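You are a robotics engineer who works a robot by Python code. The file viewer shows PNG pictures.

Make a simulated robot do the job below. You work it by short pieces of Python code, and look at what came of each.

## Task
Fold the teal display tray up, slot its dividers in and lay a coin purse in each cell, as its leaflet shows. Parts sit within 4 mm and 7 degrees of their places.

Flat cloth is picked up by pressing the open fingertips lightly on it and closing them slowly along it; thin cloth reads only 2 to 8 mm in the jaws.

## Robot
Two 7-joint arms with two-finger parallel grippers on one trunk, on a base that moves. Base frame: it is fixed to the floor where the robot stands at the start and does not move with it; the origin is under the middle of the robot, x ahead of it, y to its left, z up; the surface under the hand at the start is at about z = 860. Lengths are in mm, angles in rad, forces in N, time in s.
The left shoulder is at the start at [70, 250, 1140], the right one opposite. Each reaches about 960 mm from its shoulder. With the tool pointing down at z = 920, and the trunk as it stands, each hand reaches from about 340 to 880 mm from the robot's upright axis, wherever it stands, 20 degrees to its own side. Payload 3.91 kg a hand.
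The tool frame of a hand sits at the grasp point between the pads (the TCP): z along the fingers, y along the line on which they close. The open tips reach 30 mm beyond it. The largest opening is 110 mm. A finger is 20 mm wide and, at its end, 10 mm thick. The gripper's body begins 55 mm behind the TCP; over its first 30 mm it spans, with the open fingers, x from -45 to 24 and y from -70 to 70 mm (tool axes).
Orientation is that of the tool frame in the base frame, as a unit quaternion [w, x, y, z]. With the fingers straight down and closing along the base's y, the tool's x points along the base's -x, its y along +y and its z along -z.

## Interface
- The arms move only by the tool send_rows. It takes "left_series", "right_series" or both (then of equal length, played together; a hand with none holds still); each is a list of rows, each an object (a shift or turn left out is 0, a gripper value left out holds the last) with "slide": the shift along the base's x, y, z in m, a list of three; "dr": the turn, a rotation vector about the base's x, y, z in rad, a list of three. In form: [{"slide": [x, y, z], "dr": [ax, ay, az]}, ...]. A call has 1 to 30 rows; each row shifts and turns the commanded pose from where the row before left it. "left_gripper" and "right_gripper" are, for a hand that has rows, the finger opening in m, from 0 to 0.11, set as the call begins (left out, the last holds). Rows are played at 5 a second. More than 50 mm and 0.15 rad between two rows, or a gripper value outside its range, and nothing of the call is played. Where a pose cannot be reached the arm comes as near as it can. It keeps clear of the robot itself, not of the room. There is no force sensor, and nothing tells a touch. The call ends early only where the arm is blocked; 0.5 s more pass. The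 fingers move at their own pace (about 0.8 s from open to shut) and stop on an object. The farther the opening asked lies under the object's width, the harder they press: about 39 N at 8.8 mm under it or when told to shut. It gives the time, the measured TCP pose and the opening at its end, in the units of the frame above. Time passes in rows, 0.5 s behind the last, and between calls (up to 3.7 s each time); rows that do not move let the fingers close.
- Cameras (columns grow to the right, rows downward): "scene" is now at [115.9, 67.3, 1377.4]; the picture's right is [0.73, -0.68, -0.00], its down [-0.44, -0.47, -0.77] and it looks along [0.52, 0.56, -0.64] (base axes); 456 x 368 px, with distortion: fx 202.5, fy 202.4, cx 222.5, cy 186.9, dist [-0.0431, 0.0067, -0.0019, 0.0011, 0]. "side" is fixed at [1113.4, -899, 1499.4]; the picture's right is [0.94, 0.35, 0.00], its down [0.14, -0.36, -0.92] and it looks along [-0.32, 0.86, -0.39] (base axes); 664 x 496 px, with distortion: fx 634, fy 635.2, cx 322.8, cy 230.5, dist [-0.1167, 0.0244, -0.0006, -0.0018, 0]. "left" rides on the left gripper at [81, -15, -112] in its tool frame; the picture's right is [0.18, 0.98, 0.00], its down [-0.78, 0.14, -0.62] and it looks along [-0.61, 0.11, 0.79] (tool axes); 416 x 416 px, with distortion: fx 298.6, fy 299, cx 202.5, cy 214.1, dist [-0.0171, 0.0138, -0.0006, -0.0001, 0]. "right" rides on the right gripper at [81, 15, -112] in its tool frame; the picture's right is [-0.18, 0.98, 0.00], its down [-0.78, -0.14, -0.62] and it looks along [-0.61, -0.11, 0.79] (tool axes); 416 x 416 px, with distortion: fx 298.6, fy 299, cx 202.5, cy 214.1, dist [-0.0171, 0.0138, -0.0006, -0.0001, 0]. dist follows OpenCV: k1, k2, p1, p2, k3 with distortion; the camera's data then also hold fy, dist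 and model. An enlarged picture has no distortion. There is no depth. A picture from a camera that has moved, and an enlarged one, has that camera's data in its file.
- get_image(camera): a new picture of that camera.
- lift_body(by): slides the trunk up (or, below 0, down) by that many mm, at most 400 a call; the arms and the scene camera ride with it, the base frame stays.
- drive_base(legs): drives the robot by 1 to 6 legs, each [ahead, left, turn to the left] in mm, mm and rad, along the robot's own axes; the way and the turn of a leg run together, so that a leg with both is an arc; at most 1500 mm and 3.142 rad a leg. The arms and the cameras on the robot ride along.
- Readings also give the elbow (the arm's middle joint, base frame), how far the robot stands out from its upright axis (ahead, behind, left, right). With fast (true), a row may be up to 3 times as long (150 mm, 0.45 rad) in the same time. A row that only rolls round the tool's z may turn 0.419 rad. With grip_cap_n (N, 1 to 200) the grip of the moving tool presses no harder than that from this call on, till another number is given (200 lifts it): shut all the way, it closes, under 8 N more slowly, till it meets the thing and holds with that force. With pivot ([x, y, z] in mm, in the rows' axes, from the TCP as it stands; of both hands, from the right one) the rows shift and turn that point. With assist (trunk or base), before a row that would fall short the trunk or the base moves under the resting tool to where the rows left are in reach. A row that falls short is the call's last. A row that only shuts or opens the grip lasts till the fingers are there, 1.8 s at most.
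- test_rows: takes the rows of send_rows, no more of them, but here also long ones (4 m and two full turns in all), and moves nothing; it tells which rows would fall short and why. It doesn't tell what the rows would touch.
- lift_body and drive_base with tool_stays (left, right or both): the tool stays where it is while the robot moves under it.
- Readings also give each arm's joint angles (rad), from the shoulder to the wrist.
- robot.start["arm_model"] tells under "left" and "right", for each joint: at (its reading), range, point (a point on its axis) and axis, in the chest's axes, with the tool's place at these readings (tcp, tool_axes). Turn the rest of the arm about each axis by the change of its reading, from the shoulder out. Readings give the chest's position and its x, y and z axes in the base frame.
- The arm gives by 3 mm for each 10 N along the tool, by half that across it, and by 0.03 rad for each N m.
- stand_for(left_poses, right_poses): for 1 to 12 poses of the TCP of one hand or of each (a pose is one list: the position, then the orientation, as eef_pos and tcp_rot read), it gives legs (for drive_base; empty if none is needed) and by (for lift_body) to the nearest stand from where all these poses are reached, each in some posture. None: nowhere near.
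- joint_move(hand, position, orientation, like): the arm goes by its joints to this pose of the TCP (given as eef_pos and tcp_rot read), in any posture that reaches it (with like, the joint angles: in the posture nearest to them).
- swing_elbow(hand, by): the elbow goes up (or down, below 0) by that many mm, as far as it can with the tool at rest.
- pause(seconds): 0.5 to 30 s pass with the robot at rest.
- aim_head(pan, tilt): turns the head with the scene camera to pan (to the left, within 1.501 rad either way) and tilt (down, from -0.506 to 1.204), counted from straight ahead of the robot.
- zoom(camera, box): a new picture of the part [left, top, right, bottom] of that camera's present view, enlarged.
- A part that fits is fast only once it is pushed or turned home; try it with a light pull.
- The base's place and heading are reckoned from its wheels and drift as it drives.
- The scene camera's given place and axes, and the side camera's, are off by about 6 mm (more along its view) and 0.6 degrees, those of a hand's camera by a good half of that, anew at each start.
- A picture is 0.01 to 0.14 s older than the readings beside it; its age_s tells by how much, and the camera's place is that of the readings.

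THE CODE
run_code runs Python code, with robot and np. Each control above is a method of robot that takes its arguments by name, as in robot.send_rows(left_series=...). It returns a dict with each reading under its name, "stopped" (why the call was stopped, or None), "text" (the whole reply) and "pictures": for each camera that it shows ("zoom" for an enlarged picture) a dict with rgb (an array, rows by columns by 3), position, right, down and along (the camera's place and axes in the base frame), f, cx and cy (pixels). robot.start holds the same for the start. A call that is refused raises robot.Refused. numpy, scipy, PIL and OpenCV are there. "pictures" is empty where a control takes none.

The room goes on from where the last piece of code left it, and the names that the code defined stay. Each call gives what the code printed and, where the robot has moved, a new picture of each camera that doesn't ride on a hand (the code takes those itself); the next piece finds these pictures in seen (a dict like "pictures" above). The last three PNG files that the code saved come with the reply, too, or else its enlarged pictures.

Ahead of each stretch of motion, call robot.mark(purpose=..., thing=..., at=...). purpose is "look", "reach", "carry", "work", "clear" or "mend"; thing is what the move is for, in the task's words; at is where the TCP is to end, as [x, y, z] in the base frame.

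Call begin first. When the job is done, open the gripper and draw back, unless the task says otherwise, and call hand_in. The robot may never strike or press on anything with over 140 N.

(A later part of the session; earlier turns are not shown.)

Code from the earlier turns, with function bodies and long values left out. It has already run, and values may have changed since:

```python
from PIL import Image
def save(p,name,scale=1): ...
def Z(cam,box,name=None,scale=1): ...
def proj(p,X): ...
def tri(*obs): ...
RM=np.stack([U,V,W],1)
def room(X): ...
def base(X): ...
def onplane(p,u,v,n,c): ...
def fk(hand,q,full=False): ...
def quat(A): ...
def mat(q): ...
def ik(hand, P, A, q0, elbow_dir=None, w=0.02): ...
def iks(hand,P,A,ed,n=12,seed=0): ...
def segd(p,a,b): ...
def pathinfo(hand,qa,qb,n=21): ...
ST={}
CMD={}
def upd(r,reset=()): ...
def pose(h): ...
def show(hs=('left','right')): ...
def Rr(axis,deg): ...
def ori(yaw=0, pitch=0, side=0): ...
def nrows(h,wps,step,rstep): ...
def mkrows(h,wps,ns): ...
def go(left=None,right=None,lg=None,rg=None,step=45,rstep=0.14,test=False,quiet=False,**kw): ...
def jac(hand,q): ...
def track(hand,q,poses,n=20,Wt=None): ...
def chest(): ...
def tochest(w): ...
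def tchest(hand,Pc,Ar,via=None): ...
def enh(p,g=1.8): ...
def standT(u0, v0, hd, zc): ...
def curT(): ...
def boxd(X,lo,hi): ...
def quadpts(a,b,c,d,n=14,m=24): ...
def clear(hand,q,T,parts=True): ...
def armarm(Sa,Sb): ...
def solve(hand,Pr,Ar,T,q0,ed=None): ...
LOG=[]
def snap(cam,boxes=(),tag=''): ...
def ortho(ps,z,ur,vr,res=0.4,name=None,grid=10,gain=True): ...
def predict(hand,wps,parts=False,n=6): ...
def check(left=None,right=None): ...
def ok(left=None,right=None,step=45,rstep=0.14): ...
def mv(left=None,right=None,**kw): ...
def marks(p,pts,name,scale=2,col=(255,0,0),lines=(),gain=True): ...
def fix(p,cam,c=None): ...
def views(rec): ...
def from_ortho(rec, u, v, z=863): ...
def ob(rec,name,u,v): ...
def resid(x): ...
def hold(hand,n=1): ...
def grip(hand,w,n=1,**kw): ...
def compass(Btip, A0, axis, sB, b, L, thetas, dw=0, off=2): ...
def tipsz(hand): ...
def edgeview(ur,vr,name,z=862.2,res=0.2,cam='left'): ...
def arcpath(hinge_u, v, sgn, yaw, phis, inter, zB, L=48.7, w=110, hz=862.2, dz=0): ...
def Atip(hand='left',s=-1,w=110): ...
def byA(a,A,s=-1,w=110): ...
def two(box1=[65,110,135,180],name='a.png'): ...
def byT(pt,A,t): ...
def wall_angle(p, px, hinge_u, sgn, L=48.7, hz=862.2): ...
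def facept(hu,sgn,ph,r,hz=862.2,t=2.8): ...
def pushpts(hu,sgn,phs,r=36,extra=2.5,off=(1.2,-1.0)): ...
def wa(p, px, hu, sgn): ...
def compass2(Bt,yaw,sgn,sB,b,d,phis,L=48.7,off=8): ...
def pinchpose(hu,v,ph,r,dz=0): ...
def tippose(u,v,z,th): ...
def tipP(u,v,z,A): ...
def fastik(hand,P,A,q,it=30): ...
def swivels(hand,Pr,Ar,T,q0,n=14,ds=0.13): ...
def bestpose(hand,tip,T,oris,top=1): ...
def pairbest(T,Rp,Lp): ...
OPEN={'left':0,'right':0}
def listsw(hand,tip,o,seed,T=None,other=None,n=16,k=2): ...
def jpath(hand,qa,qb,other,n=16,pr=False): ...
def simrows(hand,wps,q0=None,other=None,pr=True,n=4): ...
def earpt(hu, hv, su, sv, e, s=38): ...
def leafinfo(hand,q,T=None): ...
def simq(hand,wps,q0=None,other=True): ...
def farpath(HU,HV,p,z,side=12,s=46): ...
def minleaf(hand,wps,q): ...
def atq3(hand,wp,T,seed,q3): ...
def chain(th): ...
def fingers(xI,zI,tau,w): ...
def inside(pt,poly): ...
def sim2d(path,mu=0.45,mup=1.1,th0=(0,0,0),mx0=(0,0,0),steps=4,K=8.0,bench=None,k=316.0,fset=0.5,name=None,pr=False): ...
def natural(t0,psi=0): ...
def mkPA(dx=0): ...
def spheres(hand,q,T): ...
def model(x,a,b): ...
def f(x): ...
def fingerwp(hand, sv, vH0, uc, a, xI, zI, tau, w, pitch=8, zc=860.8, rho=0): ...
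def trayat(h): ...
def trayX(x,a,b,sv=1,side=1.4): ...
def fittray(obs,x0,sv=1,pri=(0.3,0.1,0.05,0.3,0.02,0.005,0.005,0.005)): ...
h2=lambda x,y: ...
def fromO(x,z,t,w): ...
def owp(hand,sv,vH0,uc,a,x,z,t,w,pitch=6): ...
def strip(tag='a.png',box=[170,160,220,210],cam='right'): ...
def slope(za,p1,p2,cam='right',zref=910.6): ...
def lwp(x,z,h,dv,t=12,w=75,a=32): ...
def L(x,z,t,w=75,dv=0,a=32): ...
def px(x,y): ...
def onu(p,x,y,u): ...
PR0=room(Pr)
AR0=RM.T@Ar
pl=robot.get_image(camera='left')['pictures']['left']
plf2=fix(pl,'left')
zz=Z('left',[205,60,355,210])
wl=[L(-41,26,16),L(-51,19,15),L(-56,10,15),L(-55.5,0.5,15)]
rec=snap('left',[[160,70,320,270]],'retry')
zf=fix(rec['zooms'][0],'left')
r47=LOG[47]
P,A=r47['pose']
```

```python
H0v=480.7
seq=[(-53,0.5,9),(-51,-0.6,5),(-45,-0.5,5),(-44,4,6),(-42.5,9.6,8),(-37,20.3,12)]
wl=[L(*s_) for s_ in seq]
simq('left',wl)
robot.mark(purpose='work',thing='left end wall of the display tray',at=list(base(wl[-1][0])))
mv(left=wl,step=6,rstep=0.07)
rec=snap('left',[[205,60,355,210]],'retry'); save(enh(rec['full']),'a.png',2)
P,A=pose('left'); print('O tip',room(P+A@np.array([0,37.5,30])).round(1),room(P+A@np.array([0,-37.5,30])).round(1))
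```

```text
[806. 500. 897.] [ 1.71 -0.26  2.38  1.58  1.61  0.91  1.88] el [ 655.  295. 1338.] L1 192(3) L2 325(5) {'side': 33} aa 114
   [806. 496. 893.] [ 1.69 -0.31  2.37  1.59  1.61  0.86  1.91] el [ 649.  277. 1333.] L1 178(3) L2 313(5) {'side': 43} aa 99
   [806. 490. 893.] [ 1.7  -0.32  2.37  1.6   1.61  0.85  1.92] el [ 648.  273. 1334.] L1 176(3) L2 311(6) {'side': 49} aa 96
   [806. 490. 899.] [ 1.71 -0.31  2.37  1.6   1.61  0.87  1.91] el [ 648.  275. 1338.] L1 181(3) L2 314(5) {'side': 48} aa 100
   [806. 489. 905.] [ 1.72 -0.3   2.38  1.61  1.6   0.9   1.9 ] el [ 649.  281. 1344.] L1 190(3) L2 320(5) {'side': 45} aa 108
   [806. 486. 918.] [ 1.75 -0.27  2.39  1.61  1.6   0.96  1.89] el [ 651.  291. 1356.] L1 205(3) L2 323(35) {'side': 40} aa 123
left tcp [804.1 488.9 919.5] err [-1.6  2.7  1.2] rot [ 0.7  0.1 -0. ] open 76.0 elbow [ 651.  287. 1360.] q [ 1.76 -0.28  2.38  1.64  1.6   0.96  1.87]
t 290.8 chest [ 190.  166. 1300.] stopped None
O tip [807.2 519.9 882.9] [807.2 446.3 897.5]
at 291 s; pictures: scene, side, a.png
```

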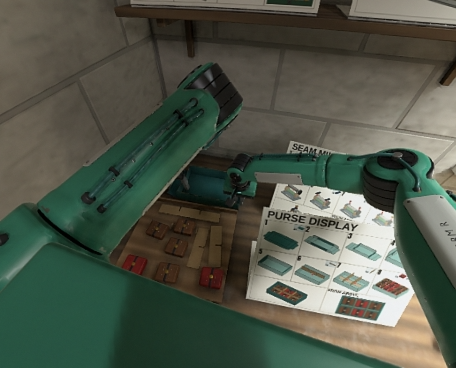

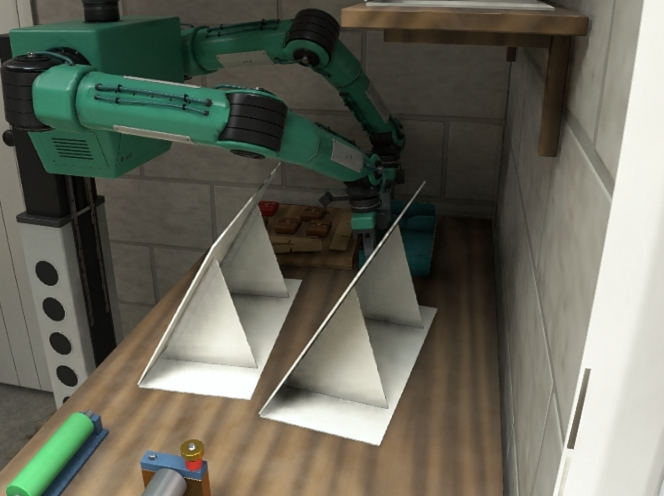

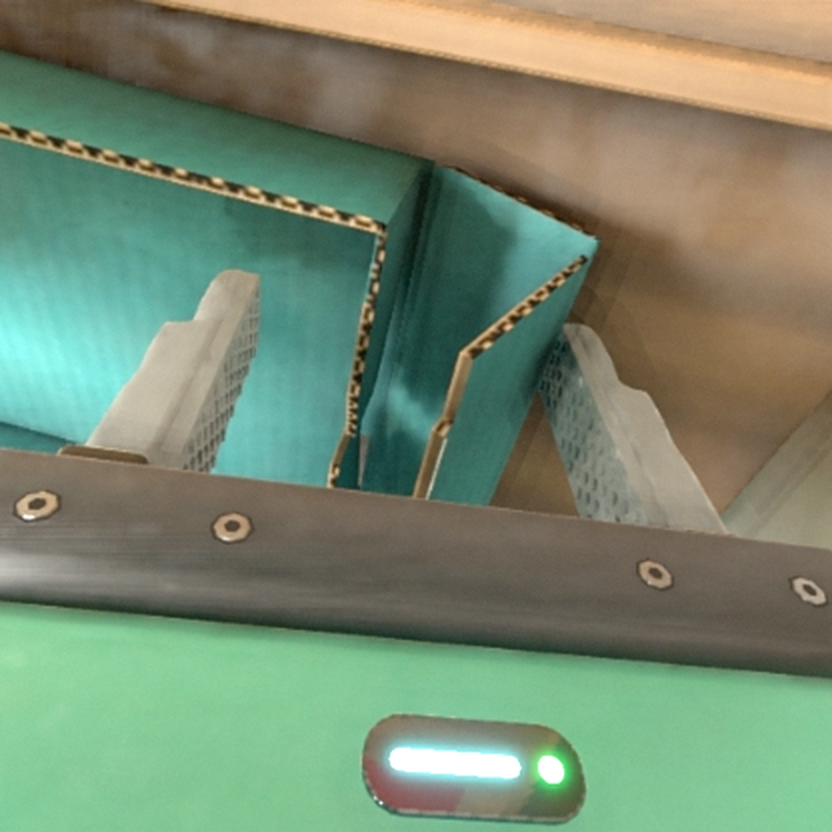

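```python
pf_=fix(rec['full'],'left')
for nm,(x,y,us) in dict(H0=(434,161,(772,773.3)),H1=(598,240,(770,772)),panelTop2=(465,355,(777,779))).items():
    for u in us: print(nm,u,onu(pf_,*h2(x,y),u).round(1))
show(('right',))
```

```text
H0 772 [772.  479.6 863.2]
H0 773.3 [773.3 479.2 859.5]
H1 770 [770.  521.9 890.2]
H1 772 [772.  522.8 885.3]
panelTop2 777 [777.  499.2 936.4]
panelTop2 779 [779.  499.3 933.5]
right tcp [797.1 226.7 905.4] err [ 0.3 -1.2  0.7] rot [-0.4 -0.1  0.1] open 8.8 elbow [ 637.  -81. 1259.] q [ 1.49 -0.04 -2.03  1.25  1.48 -1.08  1.3 ]
t 290.8 chest [ 190.  166. 1300.] stopped None
at 291 s; pictures: none, as the robot has not moved
```

```python
seq=[(-29.3,28.5,15,5),(-19,35.5,17,14),(-8.5,39.5,18,23),(1,41,18,32)]
wl=[L(x,z,t,75,dv) for x,z,t,dv in seq]; wr=[(PR0+[0,11+dv,0],AR0) for *_,dv in seq]
simq('left',wl)
robot.mark(purpose='work',thing='left end wall of the display tray',at=list(base(wl[-1][0])))
mv(left=wl,right=wr,step=7)
rec=snap('left',[[120,70,320,270]],'endupL'); save(enh(rec['full']),'a.png',2); save(enh(LOG[48]['full']),'b.png',2)
P,A=pose('left'); print('O tip',room(P+A@np.array([0,37.5,30])).round(1),room(P+A@np.array([0,-37.5,30])).round(1))
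```

```text
[806. 485. 928.] [ 1.77 -0.25  2.39  1.62  1.59  1.01  1.88] el [ 652.  299. 1363.] L1 215(3) L2 322(35) {'side': 32} aa 133
   [806. 486. 936.] [ 1.79 -0.23  2.4   1.62  1.58  1.05  1.87] el [ 653.  305. 1370.] L1 224(3) L2 322(35) {'side': 25} aa 137
   [806. 485. 940.] [ 1.8  -0.23  2.4   1.62  1.58  1.06  1.87] el [ 653.  307. 1373.] L1 228(3) L2 321(35) {'side': 23} aa 135
   [806. 484. 942.] [ 1.8  -0.23  2.4   1.62  1.58  1.06  1.87] el [ 652.  307. 1374.] L1 229(3) L2 321(35) {'side': 23} aa 134
left tcp [804.3 488.  943.3] err [-1.3  3.7  1.3] rot [ 0.1 -0.   0.1] open 75.7 elbow [ 652.  304. 1378.] q [ 1.81 -0.23  2.4   1.65  1.59  1.06  1.85]
right tcp [797.8 260.2 907.1] err [1.  0.3 2.4] rot [-0.3 -0.   0.1] open 8.8 elbow [ 636.  -51. 1256.] q [ 1.48 -0.12 -2.02  1.17  1.51 -1.09  1.29]
t 292.7 chest [ 191.  166. 1300.] stopped None
O tip [807.5 514.5 903.4] [807.5 443.1 926.4]
at 293 s; pictures: scene, side, a.png, b.png
```

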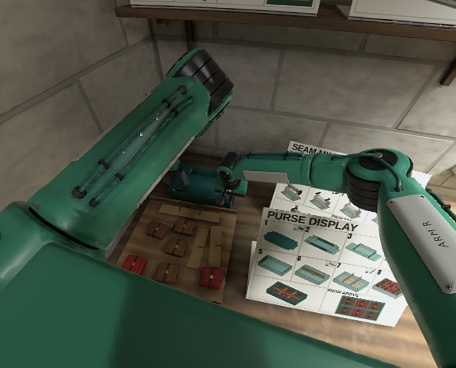

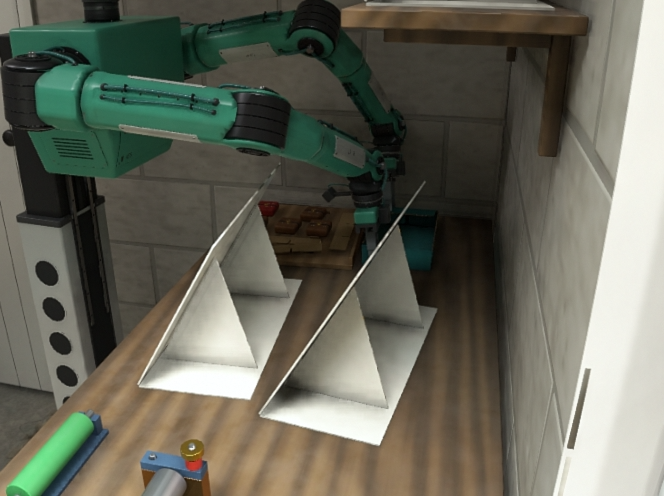

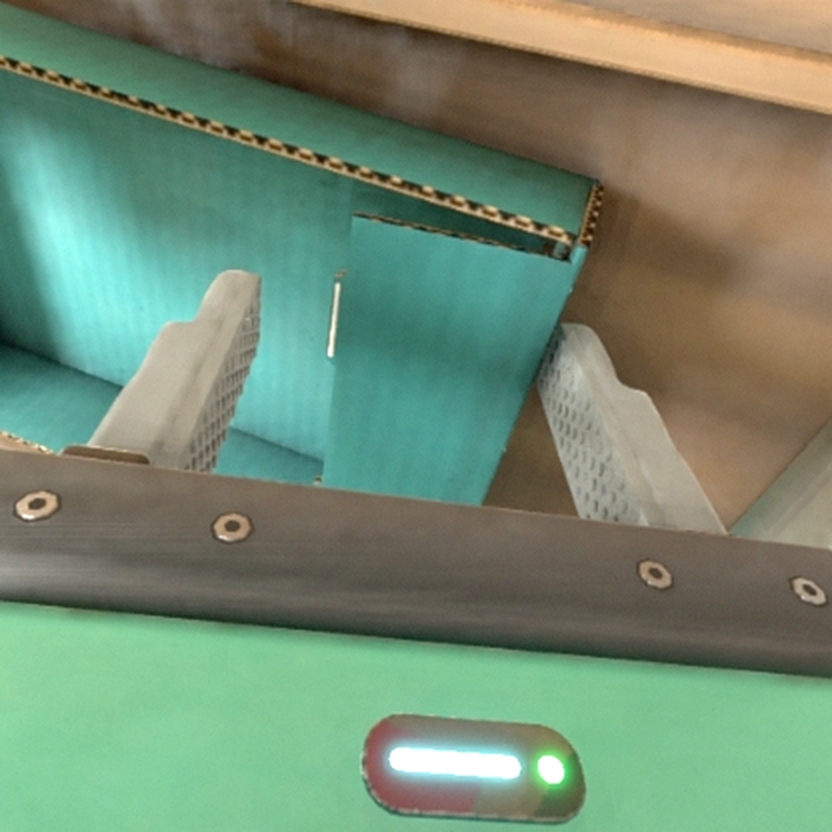

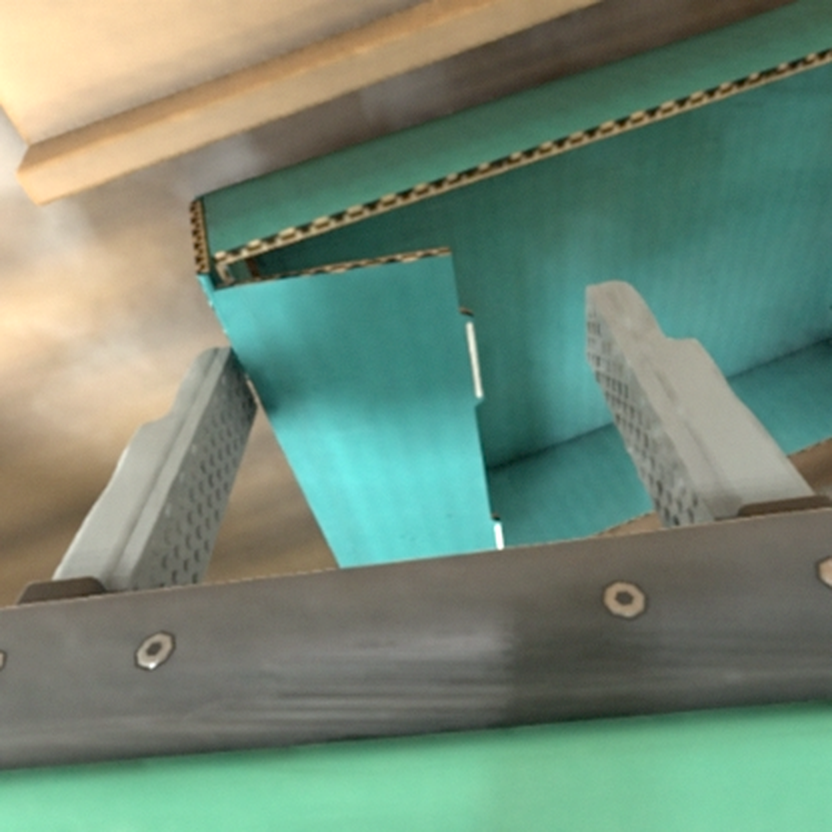

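```python
pf_=fix(rec['full'],'left')
for nm,(x,y,us) in dict(H0=(599,182,(770,772,773.3)),H1=(583,250,(770,772)),panelEnd=(354,214,(777,779)),tab=(336,272,(800,802))).items():
    for u in us: print(nm,u,onu(pf_,*h2(x,y),u).round(1))
pf2=fix(LOG[48]['full'],'right')
for nm,(x,y,us) in dict(H0=(194,203,(773,775)),H1=(204,277,(773,775)),panelEnd=(452,250,(779,781)),tab=(470,312,(802,804))).items():
    for u in us: print('R',nm,u,onu(pf2,*h2(x,y),u).round(1))
P,A=LOG[48]['pose']; print('R O tip',room(P+A@np.array([0,37.5,30])).round(1),room(P+A@np.array([0,-37.5,30])).round(1))
Z('scene',[160,150,240,215],'a.png',2); Z('side',[380,190,450,290],'b.png',2)
pr=robot.get_image(camera='right')['pictures']['right']; save(enh(pr),'c.png',2)
```

```text
H0 770 [770.  510.9 877.6]
H0 772 [772.  511.2 871.3]
H0 773.3 [773.3 511.4 867.2]
H1 770 [770.  511.1 920.8]
H1 772 [772.  511.3 916.2]
panelEnd 777 [777.  461.2 922.9]
panelEnd 779 [779.  459.7 918.9]
tab 800 [800.  453.9 911. ]
tab 802 [802.  452.8 907.8]
R H0 773 [773.  251.8 868.3]
R H0 775 [775.  251.3 862.4]
R H1 773 [773.  251.4 912.2]
R H1 775 [775.  250.9 907.9]
R panelEnd 779 [779.  302.9 924. ]
R panelEnd 781 [781.  304.  920.5]
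R tab 802 [802.  308.1 915.3]
R tab 804 [804.  309.1 912.5]
R O tip [805.7 327.4 925.7] [806.  255.8 903.4]
at 293 s; pictures: a.png, b.png, c.png
```

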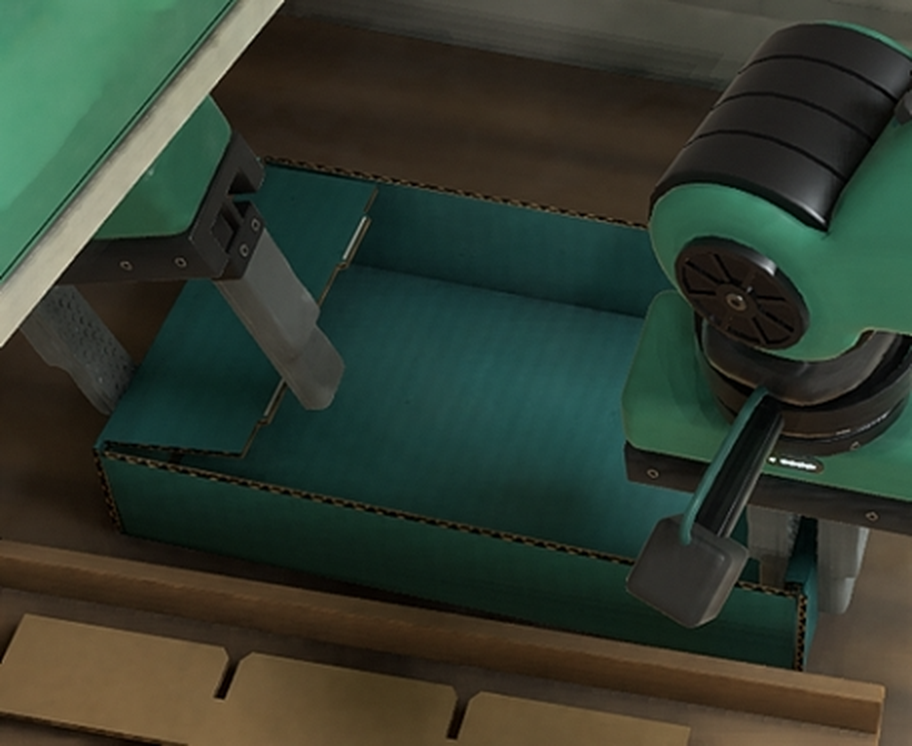

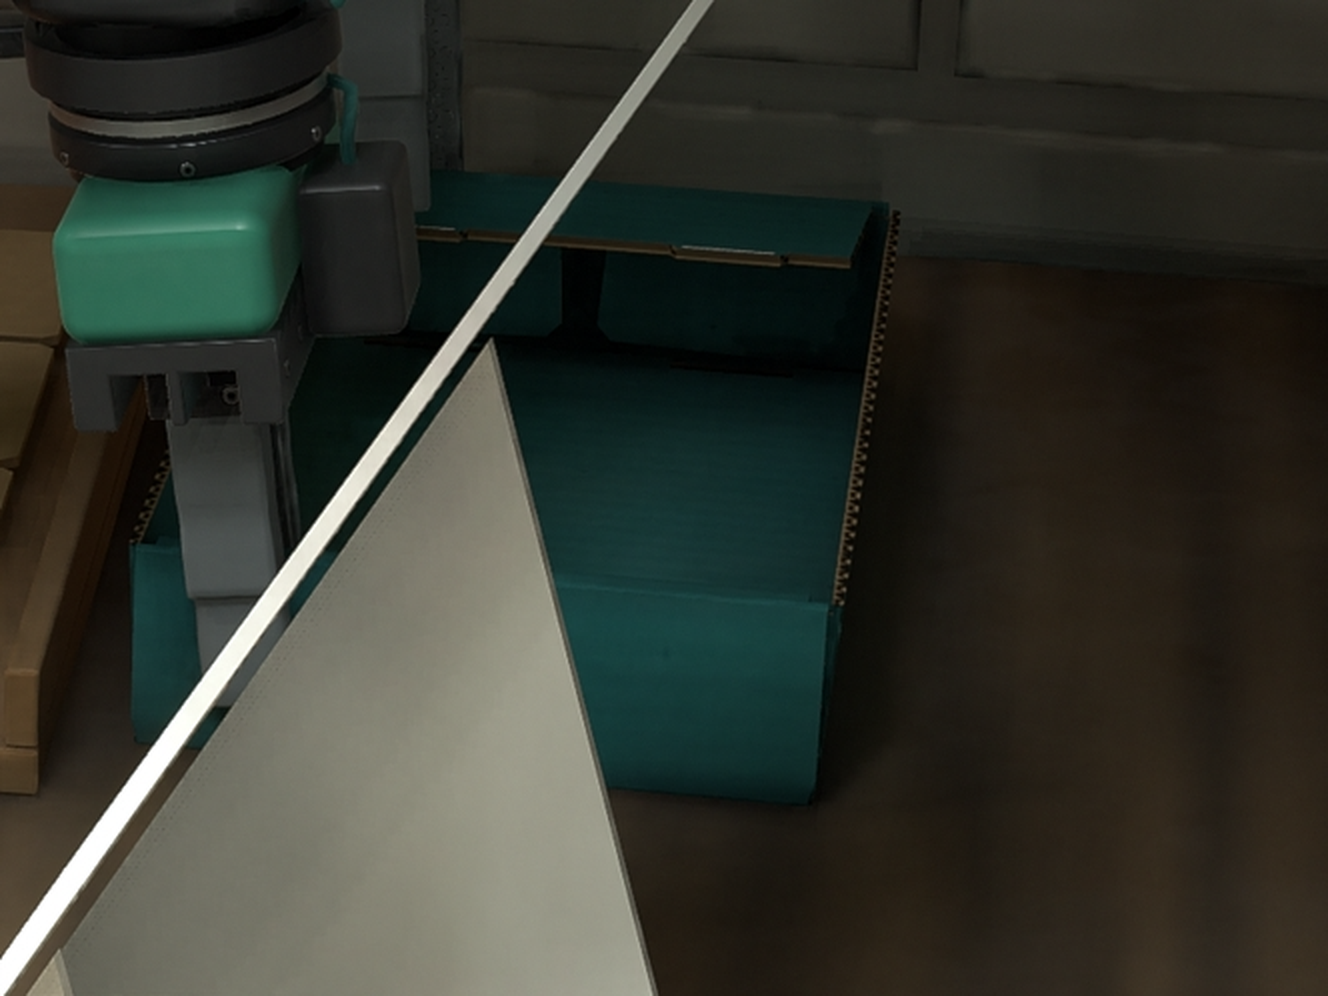

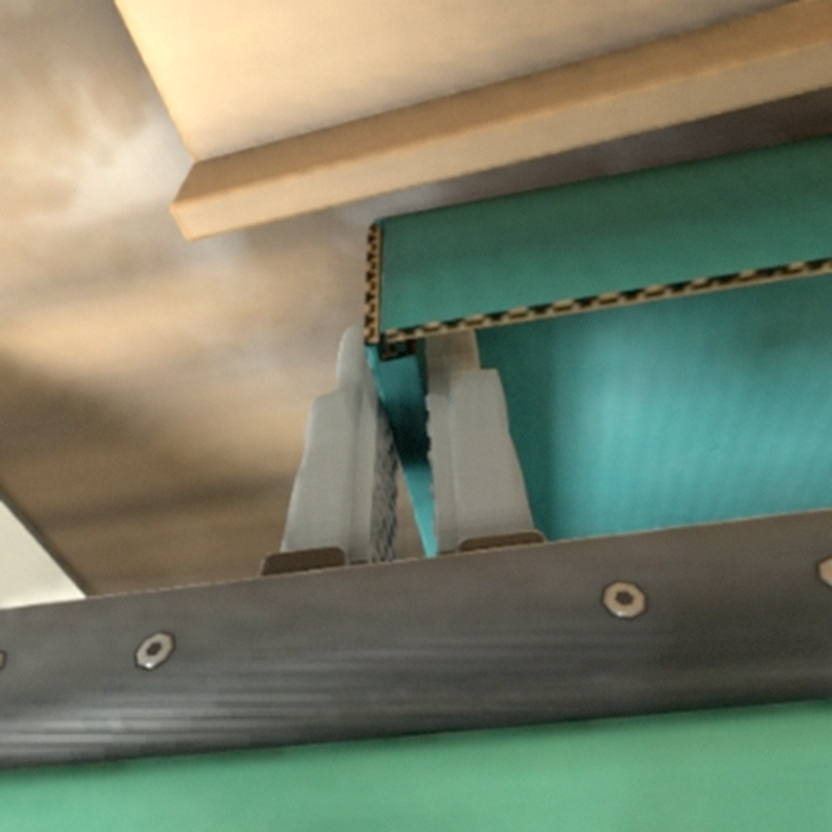

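```python
ims=[np.array(Image.fromarray(enh(LOG[i]['full'])['rgb'])) for i in (49,50,51,52,53,54)]
Image.fromarray(np.vstack([np.hstack(ims[:3]),np.hstack(ims[3:])])).save('a.png')
for i in range(48,57):
    P,A=LOG[i]['pose']; Ar_=RM.T@A; print(i,room(P).round(1),'tilt',np.degrees(np.arctan2(Ar_[1,2],-Ar_[2,2])).round(1),'pitch',np.degrees(np.arctan2(Ar_[0,2],-Ar_[2,2])).round(1))
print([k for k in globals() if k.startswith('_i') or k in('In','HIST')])
```

```text
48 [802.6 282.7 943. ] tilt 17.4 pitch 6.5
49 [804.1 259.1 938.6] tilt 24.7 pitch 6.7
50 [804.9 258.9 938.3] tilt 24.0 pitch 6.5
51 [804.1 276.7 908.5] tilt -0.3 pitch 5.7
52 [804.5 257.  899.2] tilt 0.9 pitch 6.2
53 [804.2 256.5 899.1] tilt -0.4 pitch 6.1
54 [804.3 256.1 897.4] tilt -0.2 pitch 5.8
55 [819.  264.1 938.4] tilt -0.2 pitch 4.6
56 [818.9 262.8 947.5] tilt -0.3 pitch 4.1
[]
at 293 s; pictures: a.png
```

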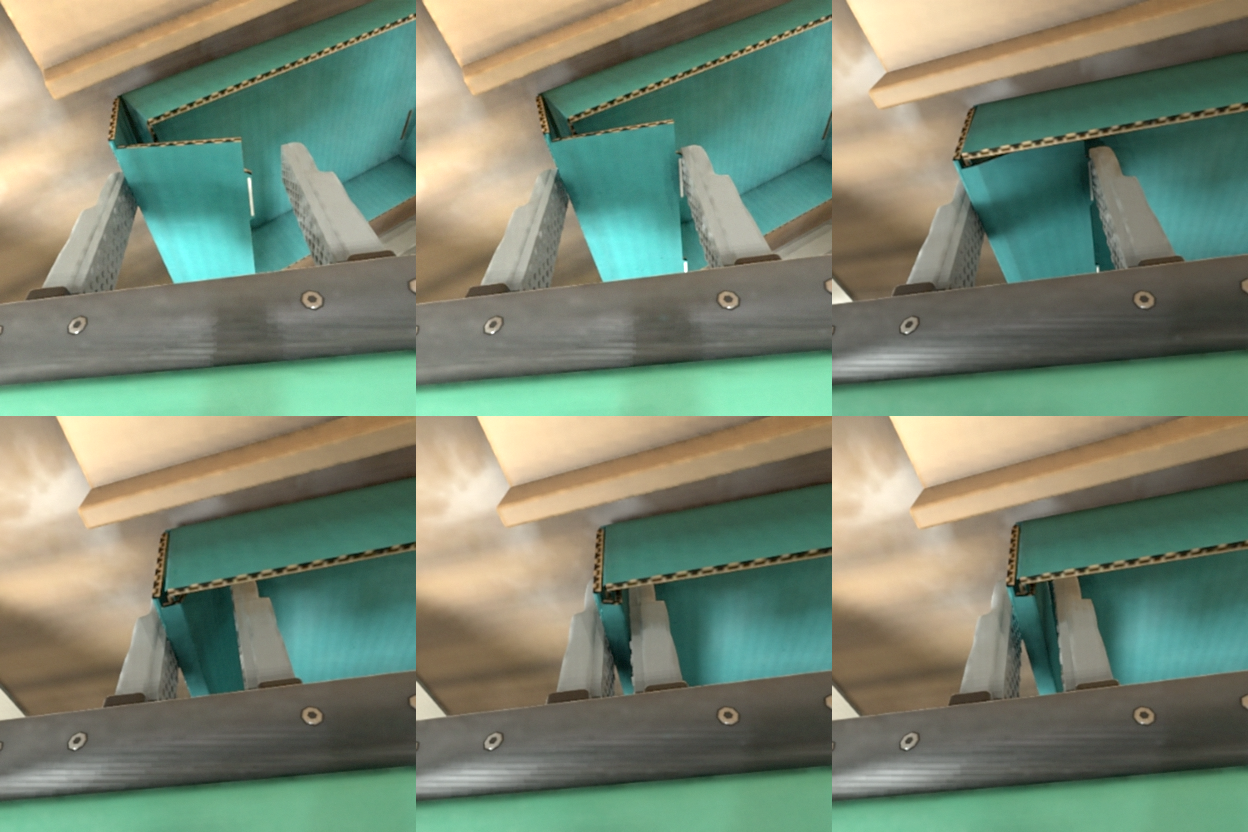

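```python
H0v=512.7
wl=[L(0.5,41.5,18,66),L(0,41.5,18,57),L(-0.5,41.5,18,48),L(-0.8,41,17,38)]
OPEN['left']=40
simq('left',wl)
robot.mark(purpose='work',thing='left inner end panel of the display tray',at=list(base(wl[-1][0])))
mv(left=wl,lg=38,step=1.3,grip_cap_n=16)
rec=snap('left',[],'overL'); save(enh(rec['full']),'a.png',2)
P,A=pose('left'); w_=ST['left_opening']/2; print('O tip',room(P+A@np.array([0,w_,30])).round(1),room(P+A@np.array([0,-w_,30])).round(1))
```

```text
[806. 489. 941.] [ 1.79 -0.22  2.39  1.62  1.58  1.07  1.87] el [ 654.  310. 1373.] L1 229(3) L2 342(35) {'side': 19} aa 112
   [806. 494. 940.] [ 1.79 -0.21  2.39  1.61  1.57  1.07  1.86] el [ 655.  314. 1371.] L1 230(3) L2 347(35) {'side': 14} aa 116
   [806. 499. 938.] [ 1.78 -0.2   2.39  1.61  1.57  1.07  1.86] el [ 656.  317. 1369.] L1 231(3) L2 351(35) {'side': 9} aa 121
   [806. 503. 936.] [ 1.78 -0.2   2.38  1.6   1.57  1.06  1.86] el [ 657.  317. 1367.] L1 229(3) L2 354(5) {'side': 8} aa 124
left tcp [803.2 504.3 935.6] err [-2.5  1.2 -0.5] rot [ 0.2  0.1 -0.2] open 38.3 elbow [ 655.  318. 1372.] q [ 1.78 -0.21  2.38  1.63  1.58  1.06  1.84]
t 296.2 chest [ 191.  166. 1300.] stopped None
O tip [806.3 514.  901.5] [806.2 477.3 912.6]
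at 296 s; pictures: scene, side, a.png
```

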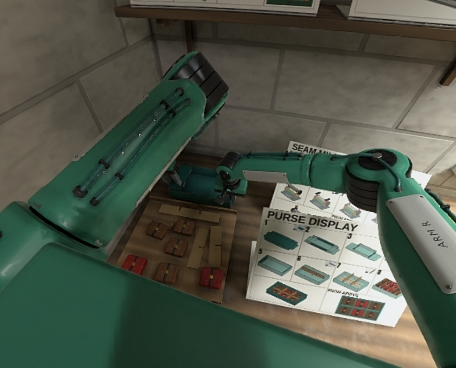

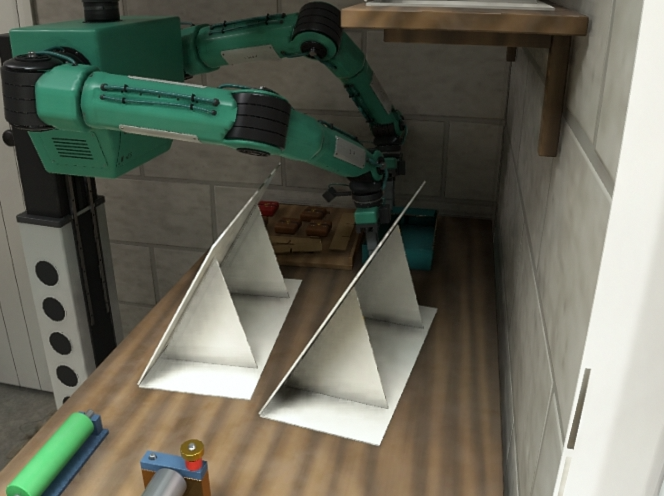

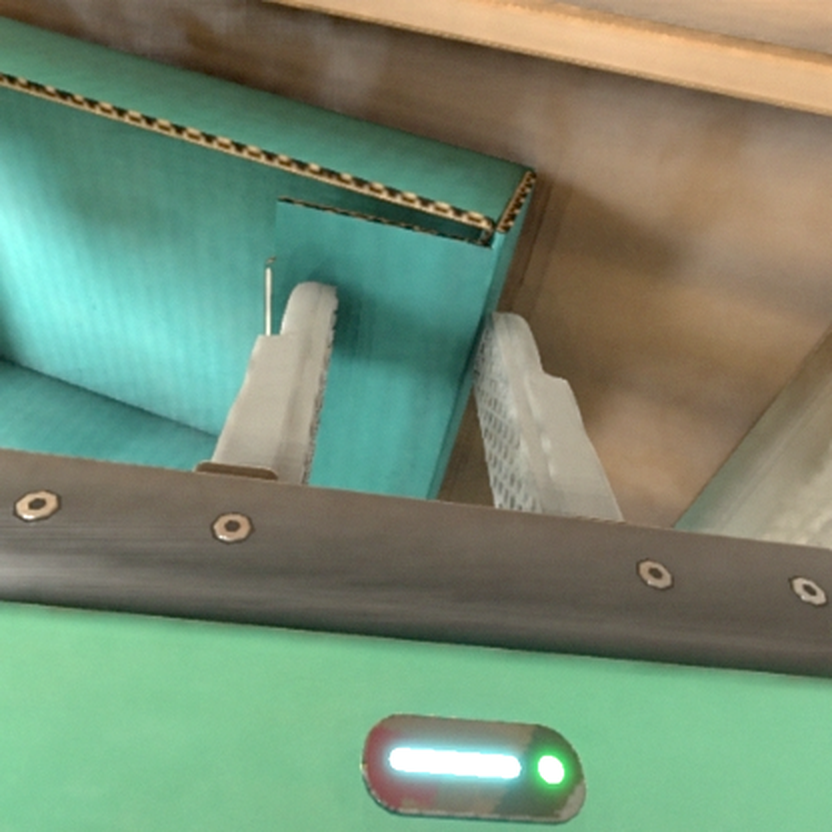

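```python
wl=[L(-1,39,11,38),L(-1,34,5,38),L(-1.2,27,1,38),L(-1.2,19,0,38)]
simq('left',wl)
mv(left=wl,step=5,rstep=0.06,grip_cap_n=26)
rec=snap('left',[],'overL'); save(enh(rec['full']),'a.png',2); Z('side',[380,190,450,290],'b.png',1.5)
P,A=pose('left'); w_=ST['left_opening']/2; print('O tip',room(P+A@np.array([0,w_,30])).round(1),room(P+A@np.array([0,-w_,30])).round(1))
```

```text
[806. 500. 933.] [ 1.77 -0.27  2.36  1.63  1.58  0.98  1.89] el [ 651.  292. 1362.] L1 210(3) L2 337(5) {'side': 30} aa 110
   [806. 496. 926.] [ 1.75 -0.33  2.34  1.64  1.58  0.9   1.92] el [ 644.  268. 1353.] L1 190(3) L2 321(5) {'side': 43} aa 89
   [806. 494. 918.] [ 1.72 -0.37  2.32  1.64  1.58  0.84  1.95] el [ 639.  253. 1343.] L1 175(3) L2 308(6) {} aa 73
   [806. 494. 910.] [ 1.7  -0.38  2.32  1.63  1.59  0.82  1.96] el [ 639.  251. 1337.] L1 168(3) L2 303(6) {} aa 66
left tcp [803.5 497.3 915. ] err [-2.2  3.4  5.2] rot [ 0.3  0.  -0. ] open 38.5 elbow [ 636.  248. 1345.] q [ 1.73 -0.38  2.33  1.66  1.58  0.82  1.94]
t 298.2 chest [ 191.  166. 1298.] stopped None
O tip [806.6 516.7 885.3] [806.6 478.2 885.1]
at 298 s; pictures: scene, side, a.png, b.png
```

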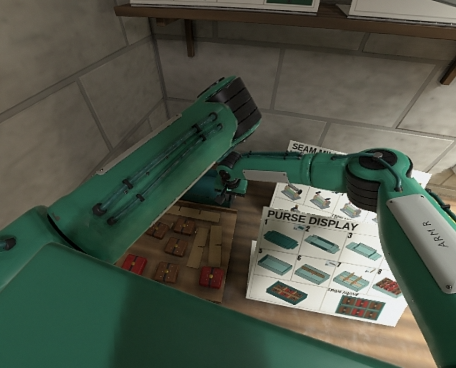

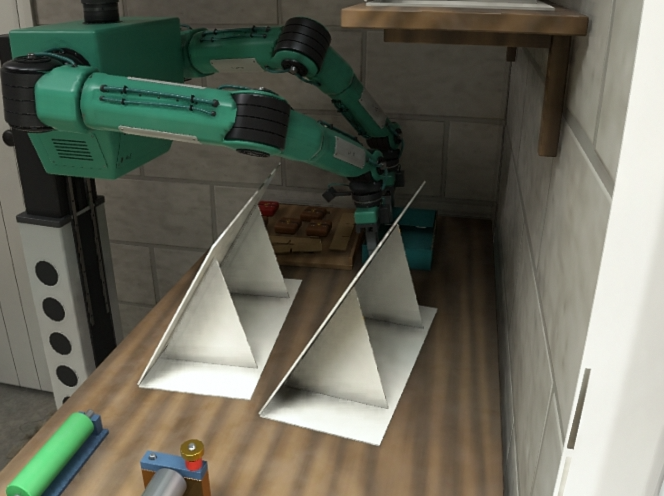

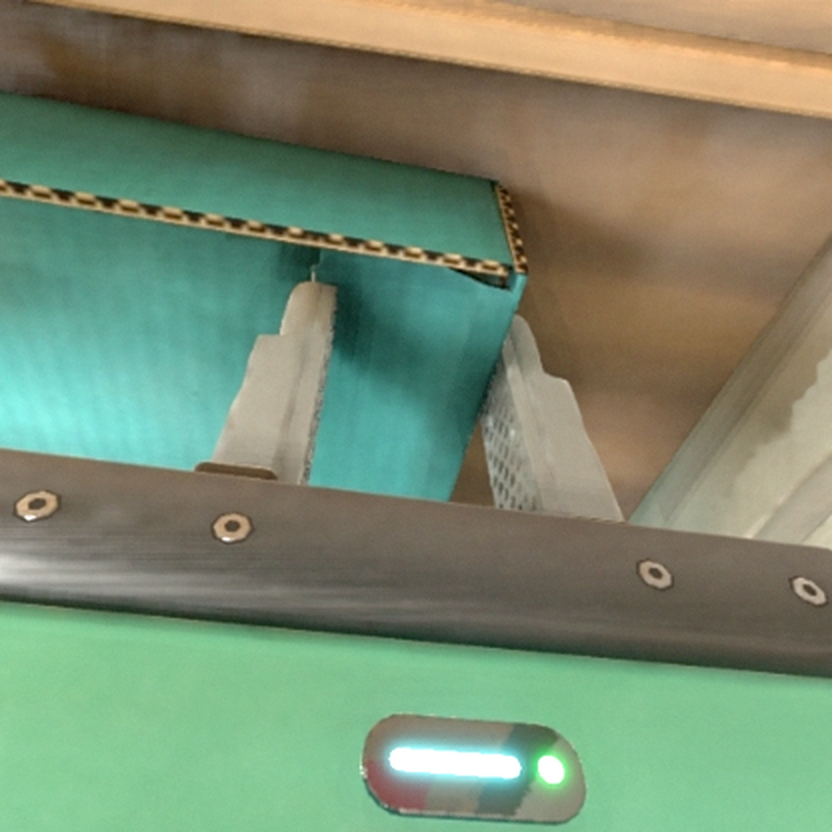

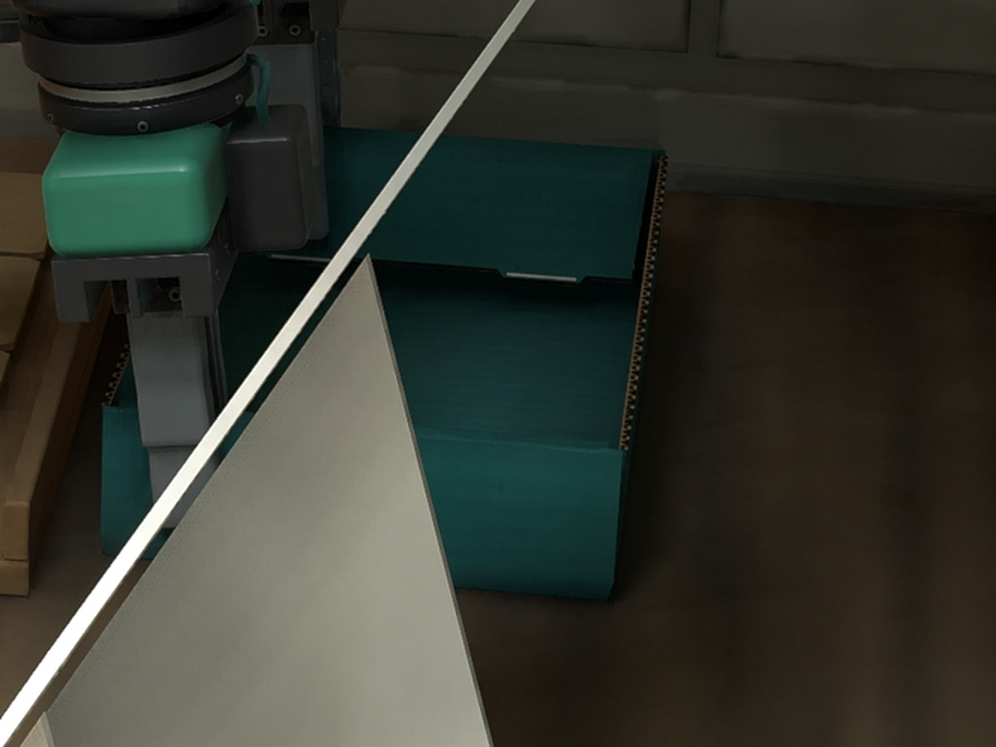

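```python
wl=[L(-1.5,17,0,31),L(-1.5,14.5,0,24),L(-1.5,12.5,0,17),L(-1.5,11.5,0,10)]
OPEN['left']=25
Pr,Ar=CMD['right']; wr=[(room(Pr),AR0)]
simq('left',wl)
mv(left=wl,right=wr,lg=0,rg=30,step=1.5,grip_cap_n=26)
rec=snap('left',[[190,90,290,190]],'squeezeL'); save(enh(rec['full']),'a.png',2); Z('side',[380,190,450,290],'b.png',1.5)
P,A=pose('left'); w_=ST['left_opening']/2; print('O tip',room(P+A@np.array([0,w_,30])).round(1),room(P+A@np.array([0,-w_,30])).round(1))
```

```text
[806. 498. 908.] [ 1.71 -0.37  2.33  1.63  1.58  0.82  1.95] el [ 641.  255. 1336.] L1 169(3) L2 305(6) {} aa 69
   [806. 501. 905.] [ 1.7  -0.36  2.33  1.62  1.58  0.82  1.95] el [ 642.  258. 1334.] L1 169(3) L2 306(6) {'side': 47} aa 70
   [806. 505. 903.] [ 1.7  -0.35  2.33  1.62  1.58  0.81  1.94] el [ 644.  261. 1333.] L1 169(3) L2 308(5) {'side': 43} aa 71
   [806. 508. 902.] [ 1.7  -0.34  2.33  1.62  1.58  0.82  1.94] el [ 645.  264. 1332.] L1 170(3) L2 309(5) {'side': 40} aa 74
left tcp [803.9 507.1 909.9] err [-1.8 -1.1  7.6] rot [-1.6  0.1 -0.1] open 20.4 elbow [ 645.  264. 1340.] q [ 1.72 -0.34  2.33  1.64  1.59  0.84  1.91]
right tcp [797.7 261.9 904.3] err [ 0.8  2.  -0.4] rot [-0.2  0.1 -0. ] open 29.7 elbow [ 634.  -47. 1252.] q [ 1.47 -0.13 -2.02  1.16  1.51 -1.09  1.29]
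t 301.7 chest [ 191.  164. 1297.] stopped None
O tip [807.  516.5 879.8] [806.9 496.1 880.3]
at 302 s; pictures: scene, side, a.png, b.png
```

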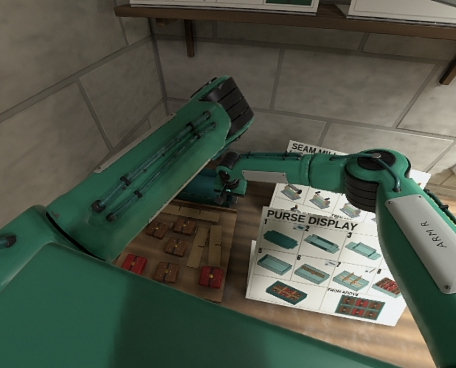

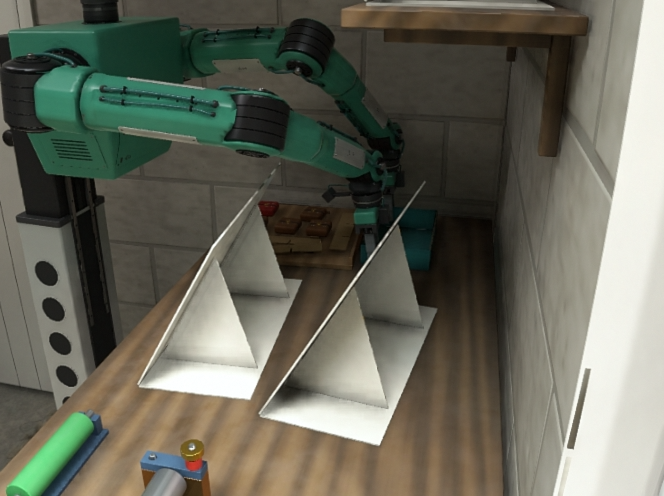

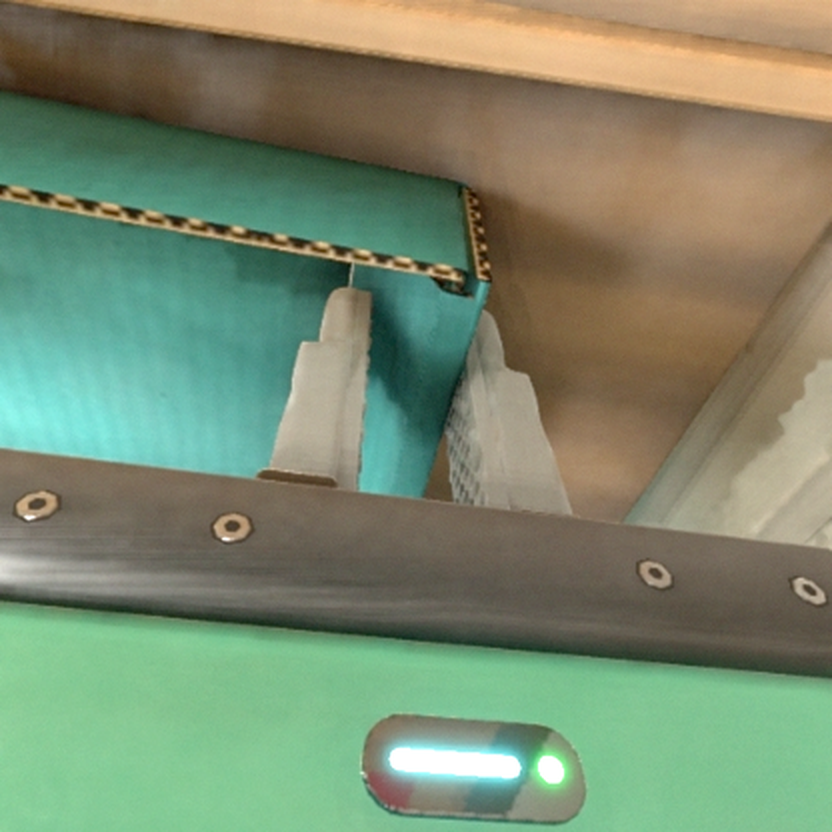

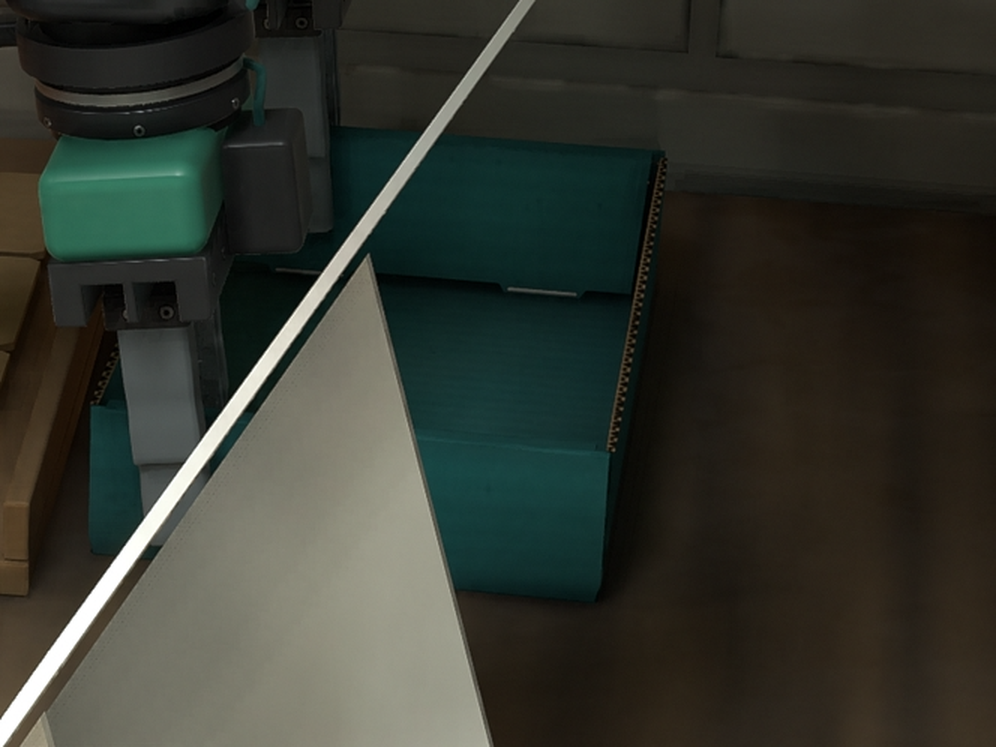

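```python
grip('left',0,1,grip_cap_n=200)
rec=snap('left',[[190,90,290,190]],'squeezeL'); save(enh(rec['full']),'a.png',2); Z('side',[380,190,450,290],'b.png',1.5)
P,A=pose('left'); w_=ST['left_opening']/2; print('O tip',room(P+A@np.array([0,w_,30])).round(1),room(P+A@np.array([0,-w_,30])).round(1))
```

```text
left tcp [803.8 507.6 909.9] err [-1.8 -0.6  7.6] rot [-1.6  0.  -0.2] open 19.0 elbow [ 644.  264. 1339.] q [ 1.72 -0.34  2.33  1.64  1.59  0.84  1.91]
t 302.3 chest [ 191.  164. 1297.] stopped None
O tip [807.  516.3 879.8] [806.9 497.3 880.3]
at 302 s; pictures: scene, side, a.png, b.png
```

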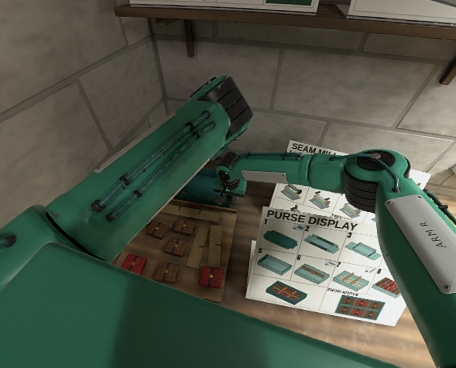

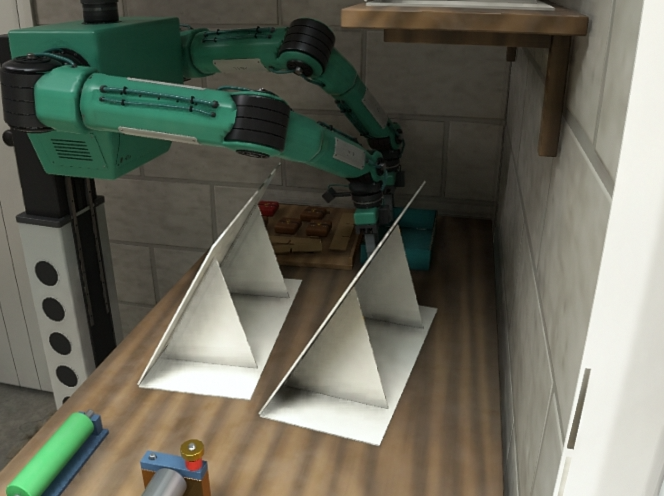

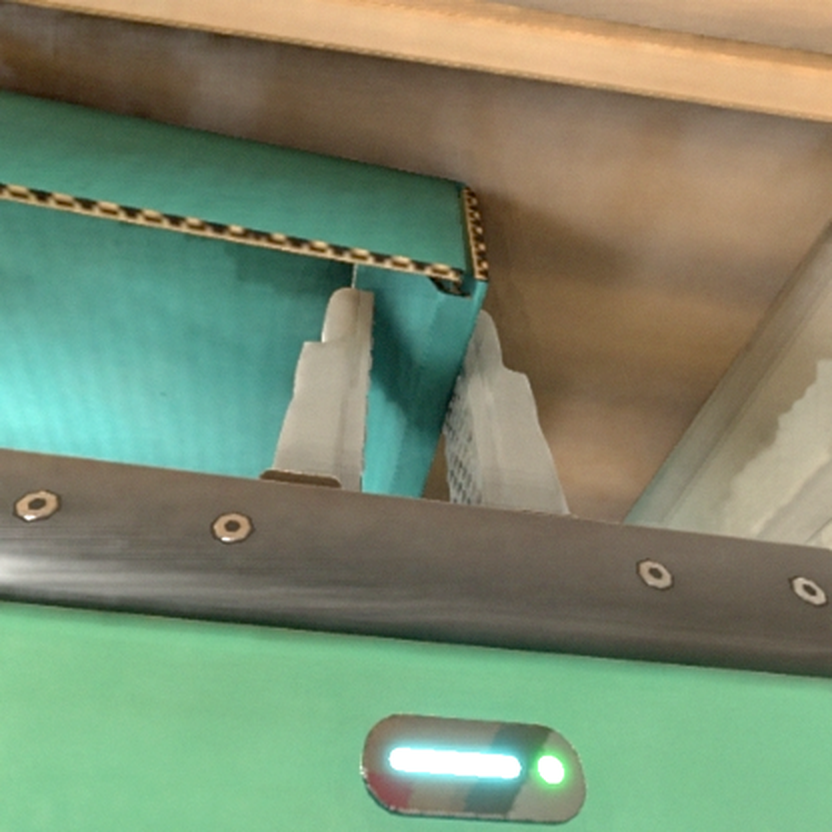

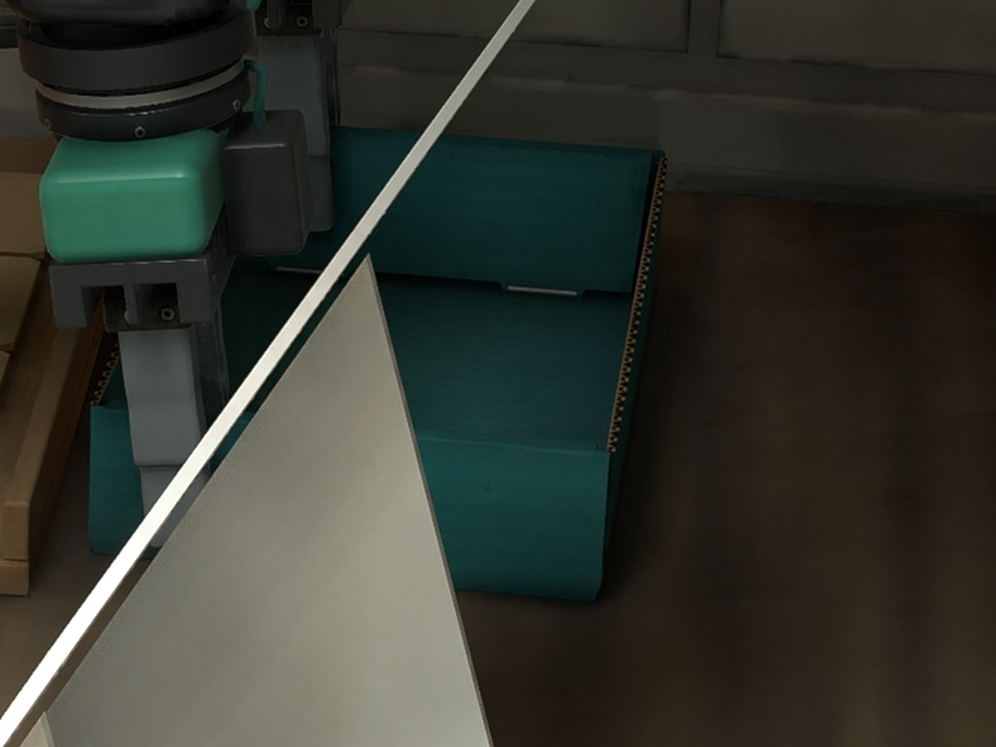

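```python
H0v=515
wl=[L(-1.5,7,0,22),L(-1.5,4,0,26)]
simq('left',wl)
robot.mark(purpose='work',thing='left inner end panel of the display tray',at=list(base(wl[-1][0])))
mv(left=wl,lg=26,step=3)
rec=snap('left',[[190,90,290,190]],'squeezeL'); save(enh(rec['full']),'a.png',2); Z('side',[380,190,450,290],'b.png',1.5)
P,A=pose('left'); w_=ST['left_opening']/2; print('O tip',room(P+A@np.array([0,w_,30])).round(1),room(P+A@np.array([0,-w_,30])).round(1))
```

```text
[806. 504. 898.] [ 1.69 -0.35  2.33  1.61  1.59  0.81  1.94] el [ 644.  261. 1328.] L1 165(3) L2 305(5) {'side': 43} aa 69
   [806. 502. 895.] [ 1.68 -0.35  2.33  1.61  1.6   0.81  1.94] el [ 644.  260. 1326.] L1 163(3) L2 304(5) {'side': 45} aa 66
left tcp [803.3 504.9 897.2] err [-2.4  2.4  2.4] rot [-0.2  0.2 -0.2] open 27.1 elbow [ 643.  258. 1332.] q [ 1.7  -0.35  2.33  1.64  1.61  0.81  1.92]
t 303.4 chest [ 193.  165. 1299.] stopped None
O tip [806.3 518.3 867.3] [806.3 491.2 867.4]
at 303 s; pictures: scene, side, a.png, b.png
```

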